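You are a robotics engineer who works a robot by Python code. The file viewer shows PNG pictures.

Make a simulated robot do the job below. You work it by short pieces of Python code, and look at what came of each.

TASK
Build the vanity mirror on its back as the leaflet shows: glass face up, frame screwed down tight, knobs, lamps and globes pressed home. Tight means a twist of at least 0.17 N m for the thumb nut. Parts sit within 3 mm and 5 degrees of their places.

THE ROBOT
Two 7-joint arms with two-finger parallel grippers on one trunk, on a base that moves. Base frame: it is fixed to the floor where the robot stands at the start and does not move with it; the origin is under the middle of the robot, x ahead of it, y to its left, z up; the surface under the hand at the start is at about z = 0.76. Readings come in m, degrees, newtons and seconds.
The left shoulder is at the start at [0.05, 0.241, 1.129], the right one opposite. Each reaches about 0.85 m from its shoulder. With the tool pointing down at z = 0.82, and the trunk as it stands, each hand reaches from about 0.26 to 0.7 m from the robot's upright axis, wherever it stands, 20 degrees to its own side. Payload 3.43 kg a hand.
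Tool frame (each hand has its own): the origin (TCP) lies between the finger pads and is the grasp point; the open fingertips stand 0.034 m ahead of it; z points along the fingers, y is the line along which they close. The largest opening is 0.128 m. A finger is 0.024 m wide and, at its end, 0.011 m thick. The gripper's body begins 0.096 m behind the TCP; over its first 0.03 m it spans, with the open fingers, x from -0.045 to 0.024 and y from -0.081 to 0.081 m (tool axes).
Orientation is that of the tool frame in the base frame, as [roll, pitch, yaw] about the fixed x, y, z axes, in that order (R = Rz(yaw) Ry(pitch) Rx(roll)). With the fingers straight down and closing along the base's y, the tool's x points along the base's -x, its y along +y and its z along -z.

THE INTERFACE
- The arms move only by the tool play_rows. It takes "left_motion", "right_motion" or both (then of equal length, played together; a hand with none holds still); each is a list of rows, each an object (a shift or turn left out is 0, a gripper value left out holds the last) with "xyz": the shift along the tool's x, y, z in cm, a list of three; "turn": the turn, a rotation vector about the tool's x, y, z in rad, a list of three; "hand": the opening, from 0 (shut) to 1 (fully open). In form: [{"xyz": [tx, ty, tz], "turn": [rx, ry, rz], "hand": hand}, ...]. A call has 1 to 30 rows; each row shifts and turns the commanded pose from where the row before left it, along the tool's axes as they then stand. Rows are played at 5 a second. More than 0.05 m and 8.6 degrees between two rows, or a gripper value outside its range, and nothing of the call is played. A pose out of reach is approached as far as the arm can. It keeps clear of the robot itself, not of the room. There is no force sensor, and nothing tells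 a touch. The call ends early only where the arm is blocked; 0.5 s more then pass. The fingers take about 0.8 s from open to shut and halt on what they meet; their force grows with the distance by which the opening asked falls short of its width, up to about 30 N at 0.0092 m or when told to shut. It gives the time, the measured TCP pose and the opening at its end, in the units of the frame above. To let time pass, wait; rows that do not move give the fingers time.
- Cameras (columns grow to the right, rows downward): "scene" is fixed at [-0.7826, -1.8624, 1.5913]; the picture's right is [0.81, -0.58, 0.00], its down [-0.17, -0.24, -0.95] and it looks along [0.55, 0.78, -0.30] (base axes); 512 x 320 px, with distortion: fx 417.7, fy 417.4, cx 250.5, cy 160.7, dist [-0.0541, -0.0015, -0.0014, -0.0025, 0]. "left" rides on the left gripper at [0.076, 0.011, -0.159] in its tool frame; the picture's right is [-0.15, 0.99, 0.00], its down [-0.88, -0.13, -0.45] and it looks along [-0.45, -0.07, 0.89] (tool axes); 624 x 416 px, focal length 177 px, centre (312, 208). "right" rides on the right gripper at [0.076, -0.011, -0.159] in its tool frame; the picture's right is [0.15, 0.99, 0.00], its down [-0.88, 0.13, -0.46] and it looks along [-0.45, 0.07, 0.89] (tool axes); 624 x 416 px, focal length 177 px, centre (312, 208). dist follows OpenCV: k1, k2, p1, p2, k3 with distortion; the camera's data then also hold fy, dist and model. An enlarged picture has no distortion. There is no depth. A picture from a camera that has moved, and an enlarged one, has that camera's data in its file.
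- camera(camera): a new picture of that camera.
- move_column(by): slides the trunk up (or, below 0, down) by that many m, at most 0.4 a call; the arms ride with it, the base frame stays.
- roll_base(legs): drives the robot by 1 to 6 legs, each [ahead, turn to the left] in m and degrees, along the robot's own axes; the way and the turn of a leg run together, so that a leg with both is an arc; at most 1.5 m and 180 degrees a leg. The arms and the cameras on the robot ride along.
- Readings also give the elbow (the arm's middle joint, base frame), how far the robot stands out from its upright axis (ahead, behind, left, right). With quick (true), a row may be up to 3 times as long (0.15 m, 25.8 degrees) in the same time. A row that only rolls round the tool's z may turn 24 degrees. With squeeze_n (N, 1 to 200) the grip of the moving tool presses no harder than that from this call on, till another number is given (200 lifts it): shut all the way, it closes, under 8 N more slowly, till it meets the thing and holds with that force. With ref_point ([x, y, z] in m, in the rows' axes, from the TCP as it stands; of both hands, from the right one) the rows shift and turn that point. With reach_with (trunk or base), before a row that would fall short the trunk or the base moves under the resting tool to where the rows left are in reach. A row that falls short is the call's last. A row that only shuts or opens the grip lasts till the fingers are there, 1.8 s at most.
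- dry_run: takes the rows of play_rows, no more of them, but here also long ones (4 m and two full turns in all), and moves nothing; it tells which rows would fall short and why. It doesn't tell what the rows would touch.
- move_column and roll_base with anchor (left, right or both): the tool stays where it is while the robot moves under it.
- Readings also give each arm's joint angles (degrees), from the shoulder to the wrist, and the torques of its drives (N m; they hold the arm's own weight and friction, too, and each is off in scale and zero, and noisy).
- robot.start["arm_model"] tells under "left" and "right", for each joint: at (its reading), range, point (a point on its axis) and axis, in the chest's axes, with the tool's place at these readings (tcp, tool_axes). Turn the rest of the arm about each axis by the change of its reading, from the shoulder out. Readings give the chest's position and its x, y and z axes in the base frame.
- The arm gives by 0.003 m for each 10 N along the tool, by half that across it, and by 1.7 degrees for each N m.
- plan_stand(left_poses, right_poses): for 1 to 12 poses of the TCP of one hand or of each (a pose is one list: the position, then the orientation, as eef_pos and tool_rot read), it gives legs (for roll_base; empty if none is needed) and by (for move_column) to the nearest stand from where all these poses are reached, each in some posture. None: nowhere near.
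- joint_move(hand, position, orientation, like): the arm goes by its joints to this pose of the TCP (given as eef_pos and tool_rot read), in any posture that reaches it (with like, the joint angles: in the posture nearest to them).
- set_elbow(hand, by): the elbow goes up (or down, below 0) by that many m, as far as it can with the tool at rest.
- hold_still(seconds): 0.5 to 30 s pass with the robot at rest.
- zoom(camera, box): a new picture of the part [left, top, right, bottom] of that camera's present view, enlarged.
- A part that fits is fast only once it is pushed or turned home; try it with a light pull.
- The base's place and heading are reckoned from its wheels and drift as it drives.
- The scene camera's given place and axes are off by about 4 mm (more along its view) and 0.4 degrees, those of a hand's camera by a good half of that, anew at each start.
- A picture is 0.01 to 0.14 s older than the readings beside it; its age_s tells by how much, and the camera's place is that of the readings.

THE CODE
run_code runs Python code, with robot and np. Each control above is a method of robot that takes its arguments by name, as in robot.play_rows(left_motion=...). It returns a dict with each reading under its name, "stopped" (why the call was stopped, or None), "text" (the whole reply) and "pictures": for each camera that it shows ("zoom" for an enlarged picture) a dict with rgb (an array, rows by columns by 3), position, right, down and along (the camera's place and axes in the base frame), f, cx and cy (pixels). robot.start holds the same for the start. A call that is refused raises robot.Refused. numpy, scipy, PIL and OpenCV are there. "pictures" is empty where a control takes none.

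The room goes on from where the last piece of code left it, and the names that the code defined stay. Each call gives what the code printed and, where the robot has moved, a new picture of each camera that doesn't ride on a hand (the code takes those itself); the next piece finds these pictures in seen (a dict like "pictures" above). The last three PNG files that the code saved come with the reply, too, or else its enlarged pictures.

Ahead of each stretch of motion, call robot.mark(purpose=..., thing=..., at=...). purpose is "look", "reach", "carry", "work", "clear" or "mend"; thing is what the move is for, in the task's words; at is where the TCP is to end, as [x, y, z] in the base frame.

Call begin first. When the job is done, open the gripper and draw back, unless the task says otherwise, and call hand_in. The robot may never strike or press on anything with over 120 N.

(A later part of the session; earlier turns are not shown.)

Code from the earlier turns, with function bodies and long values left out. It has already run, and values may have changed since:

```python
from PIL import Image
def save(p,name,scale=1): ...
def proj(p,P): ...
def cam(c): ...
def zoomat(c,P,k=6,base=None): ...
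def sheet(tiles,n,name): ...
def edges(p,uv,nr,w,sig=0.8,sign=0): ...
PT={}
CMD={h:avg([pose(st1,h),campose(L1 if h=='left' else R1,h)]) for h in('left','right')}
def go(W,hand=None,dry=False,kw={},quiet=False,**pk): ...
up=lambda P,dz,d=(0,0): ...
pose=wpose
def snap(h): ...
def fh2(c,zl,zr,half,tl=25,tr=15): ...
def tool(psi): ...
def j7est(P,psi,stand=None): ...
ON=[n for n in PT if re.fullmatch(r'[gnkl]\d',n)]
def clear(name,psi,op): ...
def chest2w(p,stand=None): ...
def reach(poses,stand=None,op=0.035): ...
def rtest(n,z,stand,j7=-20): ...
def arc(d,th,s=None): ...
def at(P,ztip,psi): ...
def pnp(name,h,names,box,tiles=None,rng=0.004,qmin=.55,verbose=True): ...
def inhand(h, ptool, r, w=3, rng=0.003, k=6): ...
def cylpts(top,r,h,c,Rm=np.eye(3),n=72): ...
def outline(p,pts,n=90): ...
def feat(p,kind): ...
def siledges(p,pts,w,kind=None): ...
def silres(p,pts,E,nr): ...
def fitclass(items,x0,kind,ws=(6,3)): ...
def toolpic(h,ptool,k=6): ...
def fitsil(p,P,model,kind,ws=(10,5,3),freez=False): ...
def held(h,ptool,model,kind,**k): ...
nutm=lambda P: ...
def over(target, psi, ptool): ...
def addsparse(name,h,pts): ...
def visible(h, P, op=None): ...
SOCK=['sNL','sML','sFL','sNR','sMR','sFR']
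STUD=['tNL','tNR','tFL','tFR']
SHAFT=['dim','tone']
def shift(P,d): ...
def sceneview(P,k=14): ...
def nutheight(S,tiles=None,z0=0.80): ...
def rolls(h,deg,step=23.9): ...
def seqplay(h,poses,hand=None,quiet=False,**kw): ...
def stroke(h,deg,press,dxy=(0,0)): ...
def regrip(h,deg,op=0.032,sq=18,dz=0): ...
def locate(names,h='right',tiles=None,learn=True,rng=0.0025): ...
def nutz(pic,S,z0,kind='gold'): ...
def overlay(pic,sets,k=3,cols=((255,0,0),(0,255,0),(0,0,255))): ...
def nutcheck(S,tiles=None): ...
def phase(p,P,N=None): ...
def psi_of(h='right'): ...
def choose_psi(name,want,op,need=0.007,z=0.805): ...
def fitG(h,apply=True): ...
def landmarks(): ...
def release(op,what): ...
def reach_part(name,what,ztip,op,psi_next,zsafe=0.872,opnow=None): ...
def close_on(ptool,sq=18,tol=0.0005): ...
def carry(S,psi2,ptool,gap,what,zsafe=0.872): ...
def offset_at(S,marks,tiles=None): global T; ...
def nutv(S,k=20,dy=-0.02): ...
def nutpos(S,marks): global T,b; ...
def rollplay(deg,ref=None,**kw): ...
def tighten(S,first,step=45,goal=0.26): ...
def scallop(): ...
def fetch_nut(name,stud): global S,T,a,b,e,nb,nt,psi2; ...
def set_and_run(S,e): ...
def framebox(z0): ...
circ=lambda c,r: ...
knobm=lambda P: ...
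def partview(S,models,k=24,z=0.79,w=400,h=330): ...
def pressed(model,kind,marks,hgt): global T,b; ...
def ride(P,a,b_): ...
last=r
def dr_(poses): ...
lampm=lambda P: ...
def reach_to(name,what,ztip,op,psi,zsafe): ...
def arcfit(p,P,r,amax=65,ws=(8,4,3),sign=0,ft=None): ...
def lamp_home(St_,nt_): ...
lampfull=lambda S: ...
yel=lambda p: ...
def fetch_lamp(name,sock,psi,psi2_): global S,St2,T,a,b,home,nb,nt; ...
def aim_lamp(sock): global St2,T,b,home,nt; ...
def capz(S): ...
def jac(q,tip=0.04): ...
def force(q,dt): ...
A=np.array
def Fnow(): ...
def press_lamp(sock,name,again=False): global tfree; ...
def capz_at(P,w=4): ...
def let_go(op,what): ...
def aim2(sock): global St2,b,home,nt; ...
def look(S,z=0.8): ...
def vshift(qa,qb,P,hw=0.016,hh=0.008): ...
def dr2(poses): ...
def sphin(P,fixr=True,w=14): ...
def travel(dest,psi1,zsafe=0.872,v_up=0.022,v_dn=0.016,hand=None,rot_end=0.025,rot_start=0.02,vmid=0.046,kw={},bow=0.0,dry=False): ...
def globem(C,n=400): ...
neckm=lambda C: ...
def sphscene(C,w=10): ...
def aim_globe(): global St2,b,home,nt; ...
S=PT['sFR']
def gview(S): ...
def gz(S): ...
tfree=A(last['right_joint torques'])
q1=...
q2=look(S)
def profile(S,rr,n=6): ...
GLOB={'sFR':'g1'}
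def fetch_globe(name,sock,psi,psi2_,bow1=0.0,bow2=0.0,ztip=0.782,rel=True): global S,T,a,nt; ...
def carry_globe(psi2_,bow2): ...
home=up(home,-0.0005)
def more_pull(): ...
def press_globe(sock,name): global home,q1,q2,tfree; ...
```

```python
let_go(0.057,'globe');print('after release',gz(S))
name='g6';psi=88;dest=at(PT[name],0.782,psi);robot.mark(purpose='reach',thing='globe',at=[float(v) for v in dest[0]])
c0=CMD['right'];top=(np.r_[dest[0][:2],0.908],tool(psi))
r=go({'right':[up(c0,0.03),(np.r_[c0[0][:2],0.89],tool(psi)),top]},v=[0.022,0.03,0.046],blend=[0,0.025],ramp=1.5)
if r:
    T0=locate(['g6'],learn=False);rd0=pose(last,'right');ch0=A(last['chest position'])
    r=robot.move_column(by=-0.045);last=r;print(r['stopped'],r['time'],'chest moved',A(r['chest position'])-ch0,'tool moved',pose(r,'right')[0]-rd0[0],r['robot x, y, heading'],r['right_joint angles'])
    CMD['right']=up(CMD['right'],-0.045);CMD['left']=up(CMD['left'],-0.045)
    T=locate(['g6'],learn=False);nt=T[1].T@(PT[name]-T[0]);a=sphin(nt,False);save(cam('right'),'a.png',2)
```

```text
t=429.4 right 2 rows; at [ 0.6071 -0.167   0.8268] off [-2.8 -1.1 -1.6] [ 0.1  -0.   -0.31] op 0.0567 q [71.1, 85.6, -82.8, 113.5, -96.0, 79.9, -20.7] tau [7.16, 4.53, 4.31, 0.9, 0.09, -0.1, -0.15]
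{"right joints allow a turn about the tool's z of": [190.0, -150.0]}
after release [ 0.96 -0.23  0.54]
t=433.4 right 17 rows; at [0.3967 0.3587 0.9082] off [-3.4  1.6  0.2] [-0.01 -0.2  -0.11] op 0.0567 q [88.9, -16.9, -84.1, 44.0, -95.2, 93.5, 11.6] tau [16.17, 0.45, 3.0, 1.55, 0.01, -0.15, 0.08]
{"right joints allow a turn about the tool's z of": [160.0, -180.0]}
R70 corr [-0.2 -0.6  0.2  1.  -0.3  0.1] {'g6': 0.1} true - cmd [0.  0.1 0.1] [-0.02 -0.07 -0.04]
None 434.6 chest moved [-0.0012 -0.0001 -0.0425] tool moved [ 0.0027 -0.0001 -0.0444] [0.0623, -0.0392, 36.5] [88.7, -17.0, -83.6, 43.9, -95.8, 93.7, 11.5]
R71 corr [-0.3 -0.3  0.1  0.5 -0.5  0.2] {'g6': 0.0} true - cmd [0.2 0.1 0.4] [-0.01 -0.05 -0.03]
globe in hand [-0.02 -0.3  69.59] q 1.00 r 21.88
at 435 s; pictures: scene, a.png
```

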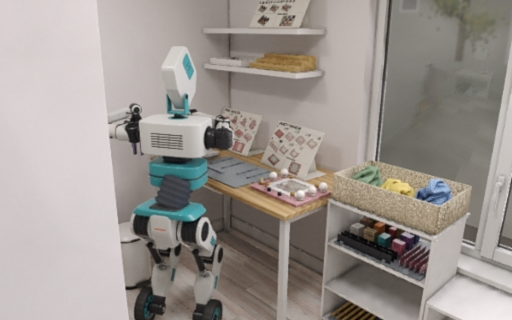

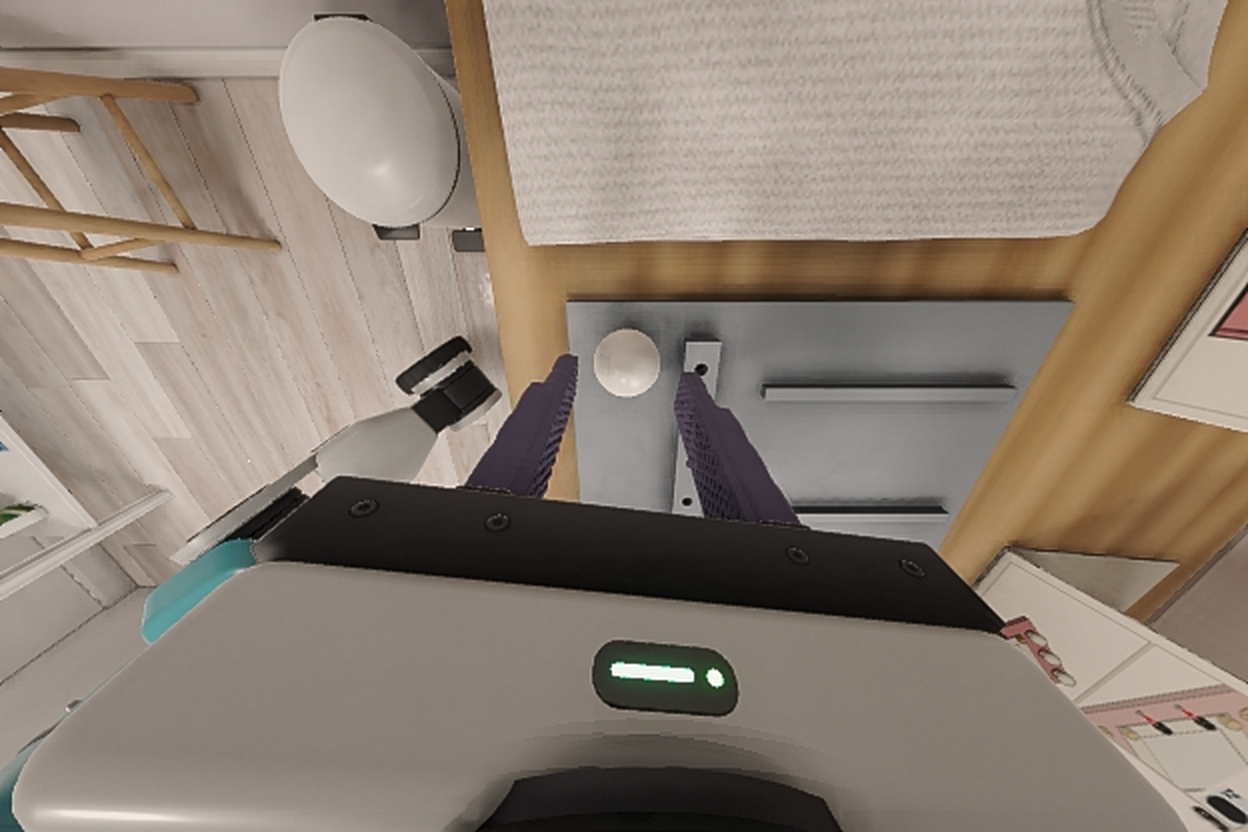

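```python
dest=at(PT[name],0.784,psi);ok=False
r=go({'right':[dest]},v=0.016,ramp=1.5)
if r:
    T=locate(['g6'],learn=False);nt=T[1].T@(PT[name]-T[0]);a=sphin(nt,False)
    if np.abs(a['tool'][:2]).max()<0.0035 and a['q']>0.5:
        close_on(a['tool'],200,tol=0.001);ON.remove(name)
        a=sphin([a['tool'][0],0,nt[2]]);nt=a['tool'];S=PT['sNL']
        ok=carry_globe(88,0.02);print(ok)
if ok:
    ok=press_globe('sNL','g6');print(ok)
```

```text
t=436.0 right 5 rows; at [0.399  0.3583 0.818 ] off [-1.1  1.3  0. ] [-0.   -0.1  -0.11] op 0.0567 q [84.2, -17.0, -86.4, 43.4, -97.7, 89.5, 11.2] tau [16.71, -0.8, 2.75, 1.7, 0.11, -0.1, 0.05]
{"right joints allow a turn about the tool's z of": [160.0, -180.0]}
R72 corr [-0.1 -0.4  0.1  0.9 -0.2  0.1] {'g6': 0.0} true - cmd [ 0.4  0.4 -0. ] [ 0.   -0.05 -0.04]
globe in hand [-0.33 -0.42 24.12] q 0.90 r 21.94
t=437.1 right grip 0.0427 off [-1.2  1.3 -0.2] [ 0.1  -0.   -0.21] tau [16.39, -1.32, 3.03, 1.49, 0.06, 0.0, -0.09] 
globe in hand [-0.21 -0.04 24.12] q 0.50 r 21.75
t=441.4 right 19 rows; at [ 0.5208 -0.1667  0.8556] off [-2.3  1.2 -0.3] [ 0.    0.1  -0.21] op 0.0427 q [78.5, 94.1, -77.4, 133.9, -88.6, 90.3, -9.3] tau [5.21, 2.32, 3.62, 0.59, 0.15, 0.01, -0.06]
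{"right joints allow a turn about the tool's z of": [180.0, -160.0]}
globe in hand [-0.56 -0.06 24.12] q 0.60 r 21.75
scene: globe high by 1.15, right by -0.95, q 0.56
flange in tool [-0.21 -0.04 74.77] [-1.15  0.02] 1.0
correction [-0.79  0.29]
True
t=443.4 right 9 rows; at [ 0.5214 -0.1688  0.8322] off [-1.9 -0.1  6.9] [ 0.1  -0.   -0.21] op 0.0427 q [75.1, 94.2, -79.9, 133.6, -92.4, 85.8, -9.6] tau [0.06, 2.87, 0.8, -0.58, -0.65, -0.87, -0.09]
{"right joints allow a turn about the tool's z of": [180.0, -160.0]}
pressed [ 0.76 -0.29  0.5 ] [ 2.4  3.5 19. ]
t=444.4 right 4 rows; at [ 0.5214 -0.1687  0.8322] off [-1.9  0.  -1.4] [ 0.    0.   -0.21] op 0.0427 q [75.2, 94.1, -79.6, 133.8, -92.3, 86.2, -9.3] tau [6.14, 2.43, 4.32, 0.43, -0.02, -0.5, 0.11]
{"right joints allow a turn about the tool's z of": [180.0, -160.0]}
pulled [ 0.77 -0.25  0.53] [ 1.7  0.9 -1.1] moved 0.06
True
at 444 s; pictures: scene, a.png, b.png
```

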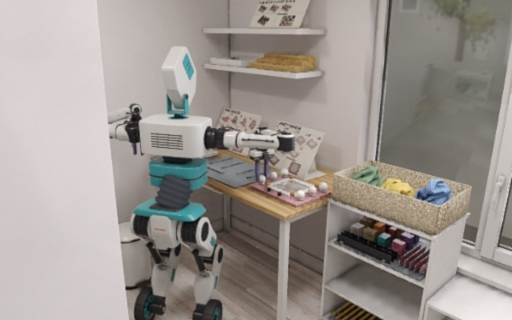

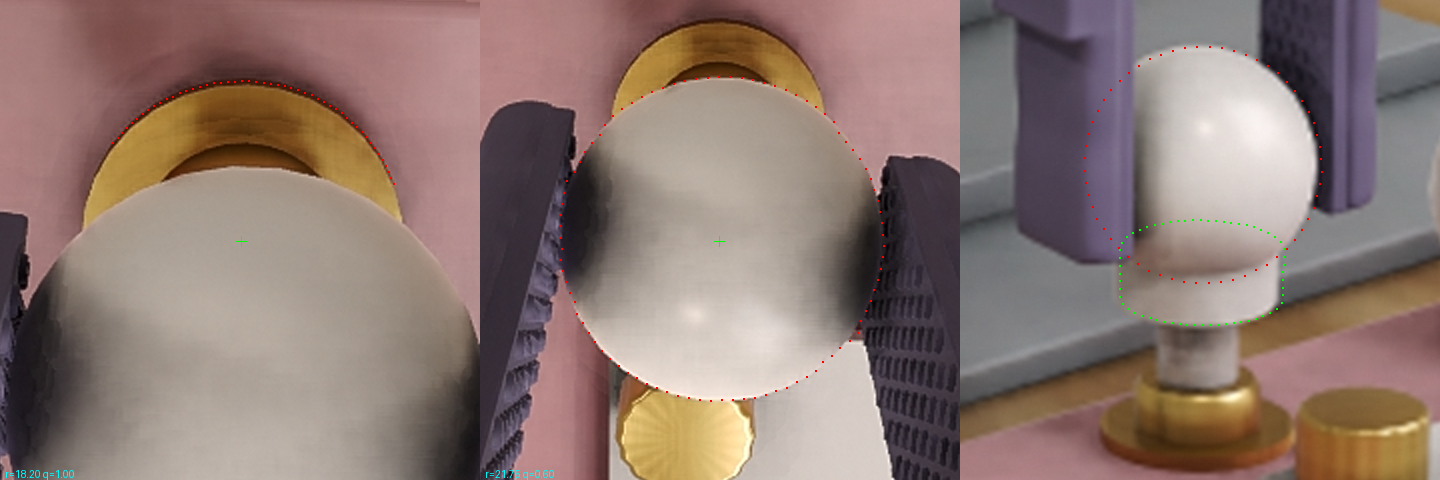

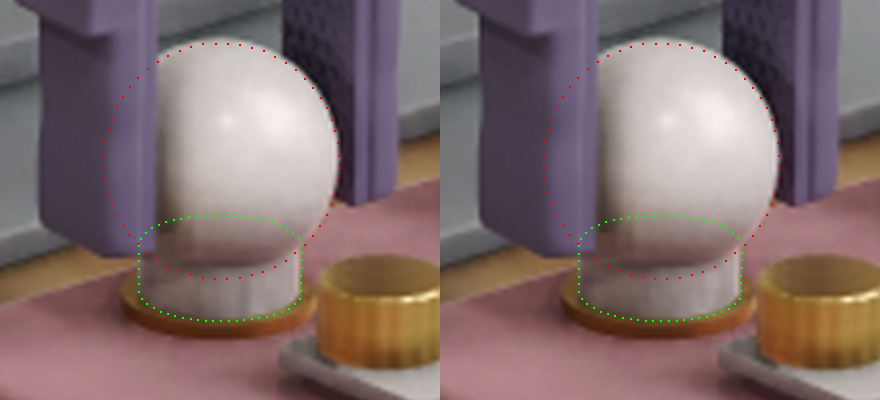

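```python
go({'right':[up(home,0.0034)]},v=0.002,ramp=1);q3=look(S);mv=vshift(q1,q3,np.r_[S[:2],0.815],0.012,0.012);print('pulled more',gz(S),Fnow(),'moved %.2f'%mv)
if mv<0.4:
    home=up(home,0.0008);let_go(0.06,'globe');c0=CMD['right'];endp=(np.r_[0.50,-0.02,0.95],tool(psi_of()))
    robot.mark(purpose='clear',thing='vanity mirror',at=[float(v) for v in endp[0]])
    r=go({'right':[up(c0,0.03),(np.r_[c0[0][:2],0.905],c0[1]),endp]},v=[0.02,0.028,0.035],blend=[0,0.03],ramp=1.5)
    print({s_:gz(PT[s_]).tolist() for s_ in SOCK})
    save(zoomat('scene',[0.61,-0.29,0.79],7),'a.png',2.5);save(cam('right'),'b.png',2)
```

```text
t=444.7 right 1 rows; at [ 0.5214 -0.1688  0.8322] off [-1.9 -0.1 -2.3] [ 0.    0.   -0.21] op 0.0427 q [75.1, 94.2, -79.6, 133.9, -92.3, 86.2, -9.3] tau [6.3, 4.21, 4.35, 1.37, 0.16, -0.02, -0.12]
{"right joints allow a turn about the tool's z of": [180.0, -160.0]}
pulled more [ 0.78 -0.23  0.58] [-0.1 -0.2 -4. ] moved 0.07
t=445.6 right 2 rows; at [ 0.5215 -0.1682  0.8311] off [-1.8  0.5 -0.2] [ 0.    0.   -0.21] op 0.0593 q [74.9, 94.2, -79.7, 133.8, -92.5, 85.9, -9.3] tau [4.39, 3.96, 3.26, 0.8, 0.09, -0.03, -0.04]
{"right joints allow a turn about the tool's z of": [180.0, -160.0]}
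t=447.8 right 9 rows; at [ 0.4998 -0.0335  0.9498] off [-2.8  1.8 -0.2] [-0.1   0.   -0.21] op 0.0593 q [91.2, 61.7, -70.6, 124.3, -77.6, 106.7, 15.4] tau [10.19, 0.54, 3.79, -0.51, 0.03, -0.14, -0.08]
{"right joints allow a turn about the tool's z of": [160.0, -190.0]}
{'sNL': [0.8, -0.34, 0.76], 'sML': [0.95, -0.29, 0.77], 'sFL': [0.99, -0.3, 0.73], 'sNR': [0.52, 0.11, 0.81], 'sMR': [0.63, 0.12, 0.78], 'sFR': [0.89, 0.01, 0.72]}
at 448 s; pictures: scene, a.png, b.png
```

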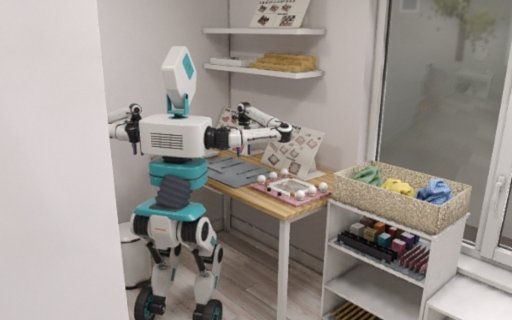

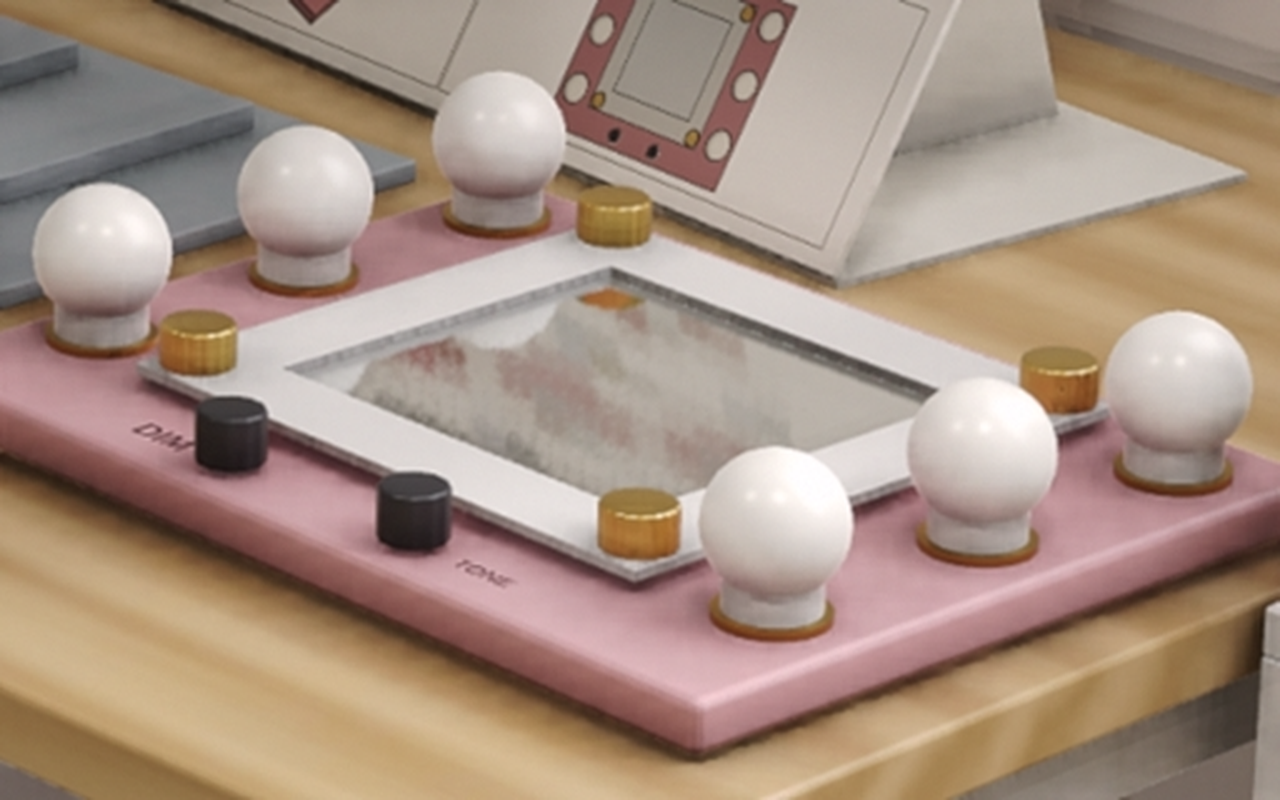

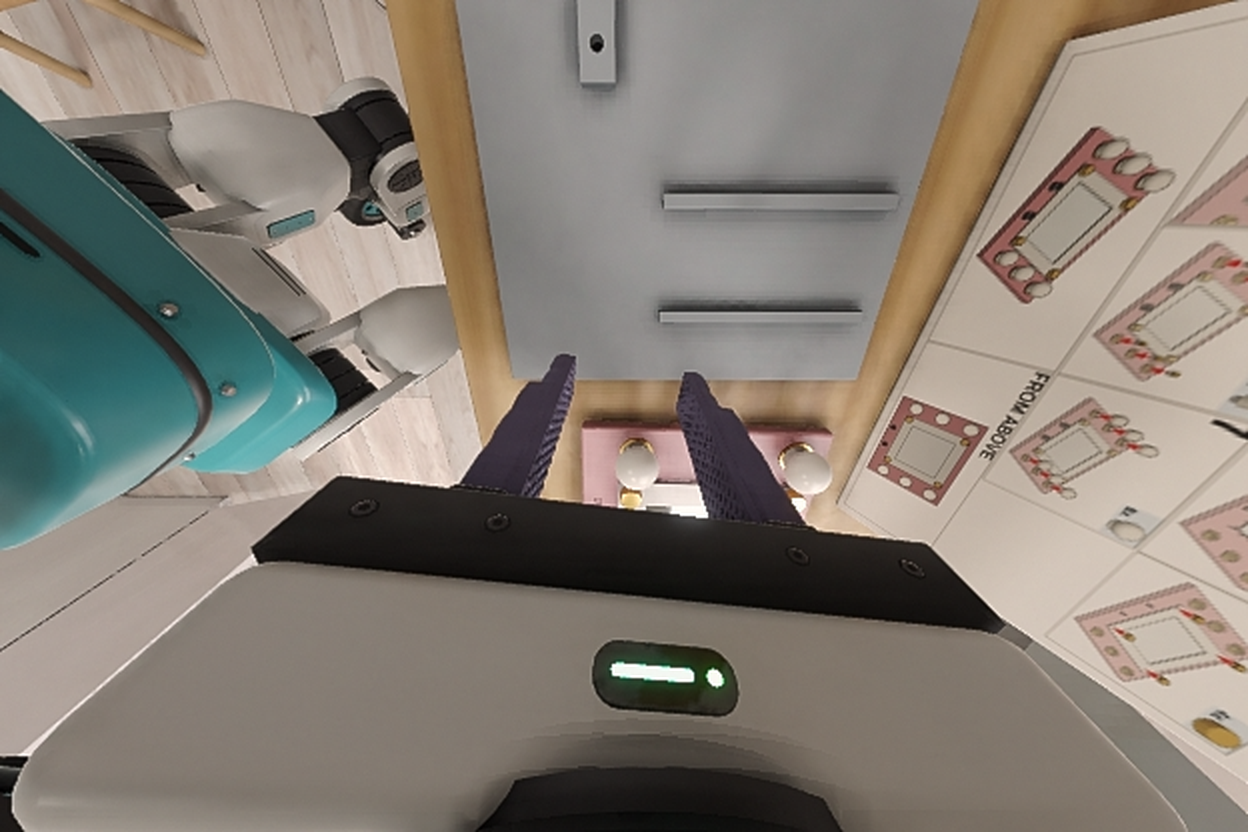

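```python
def topz(pts,P,kind=None,sign=0):
    q=sceneview(P,24);o,nr=outline(q,pts,120);m=nr[:,1]<-0.9;o=o[m];sc_=np.linalg.norm(proj(q,P+[0,0,0.001])-proj(q,P))
    E,g=edges(feat(q,kind),o,np.tile([0,-1.],(len(o),1)),2.5*sc_,sign=sign);k=g>0.5*g.max();return round(float(np.median(o[k,1]-E[k,1])/sc_),2)
ims=[]
for n in STUD:
    P=np.r_[PT[n][:2],0.7873+0.0135];print(n,'top',topz(nutm(P),P,'gold',-1),end=' ');nutv(PT[n],dy=0);ims.append(partview(PT[n],[nutm(P)],z=0.794))
for n in SHAFT:
    P=np.r_[PT[n][:2],0.7813+0.0165];print(n,'top',topz(knobm(P),P,None,1));ims.append(partview(PT[n],[knobm(P)]))
sheet(ims,3,'a.png')
now=robot.camera(camera='scene')['pictures']['scene'];Image.fromarray(np.vstack([robot.start['pictures']['scene']['rgb'],now['rgb']])).resize((1024,1280),Image.BICUBIC).save('b.png')
```

```text
tNL top 0.14 nut bottom above seat -0.37 mm; tau7 -0.08; yaw off -0.21
tNR top -0.05 nut bottom above seat -0.51 mm; tau7 -0.08; yaw off -0.21
tFL top 0.56 nut bottom above seat 0.13 mm; tau7 -0.08; yaw off -0.21
tFR top -2.5 nut bottom above seat -0.02 mm; tau7 -0.08; yaw off -0.21
dim top 0.25
tone top 0.19
at 448 s; pictures: a.png, b.png
```

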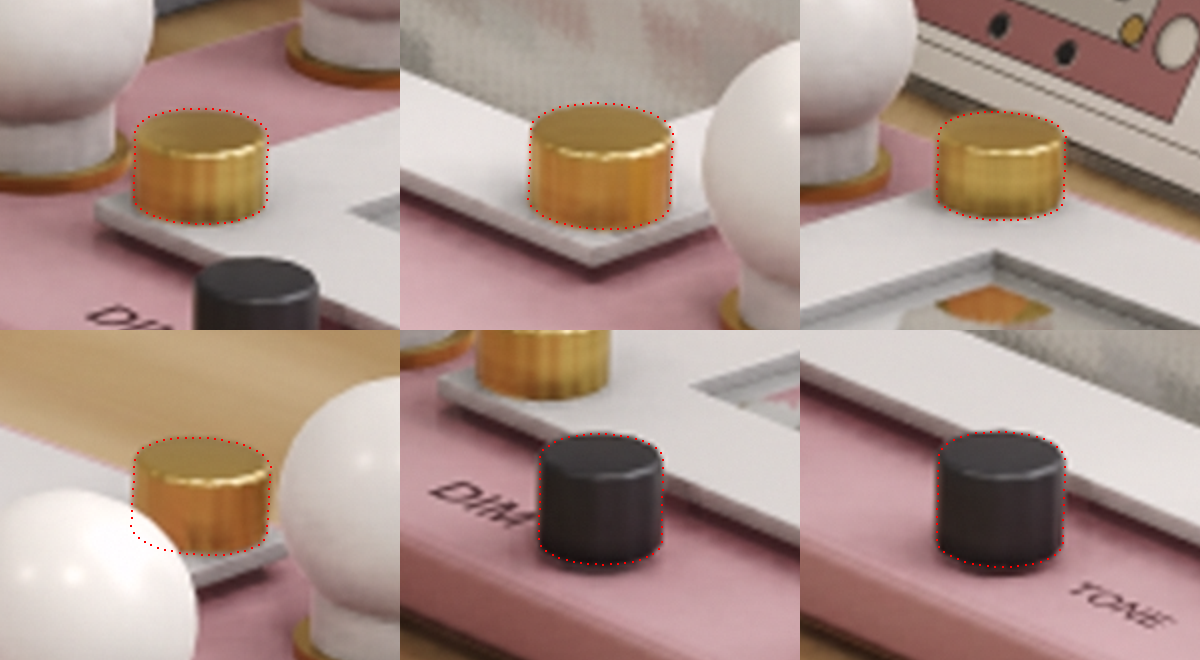

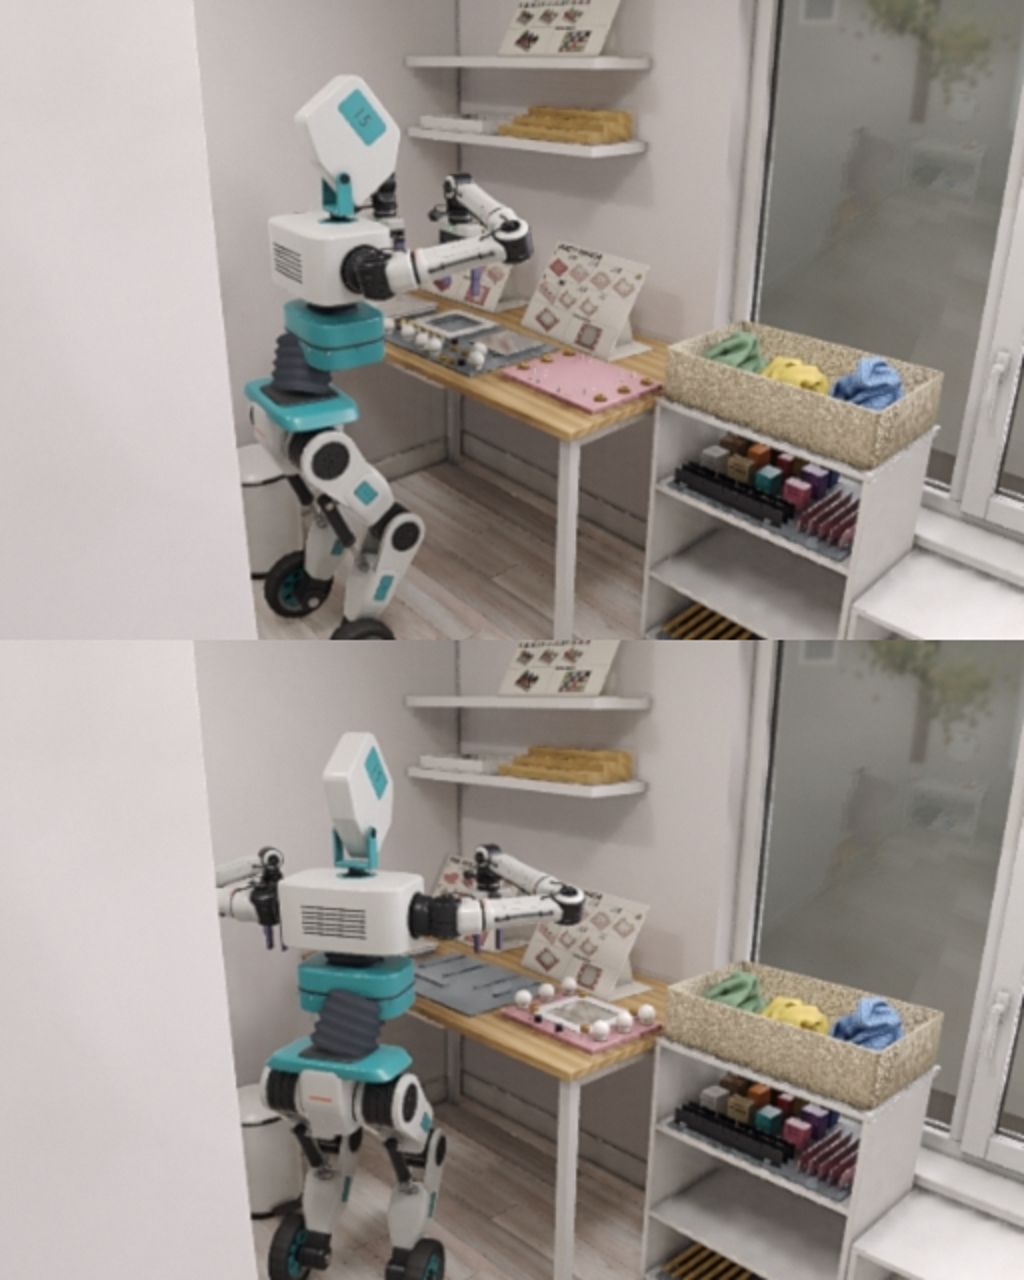

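Request:
hand_in()

```text
Handed in.
```

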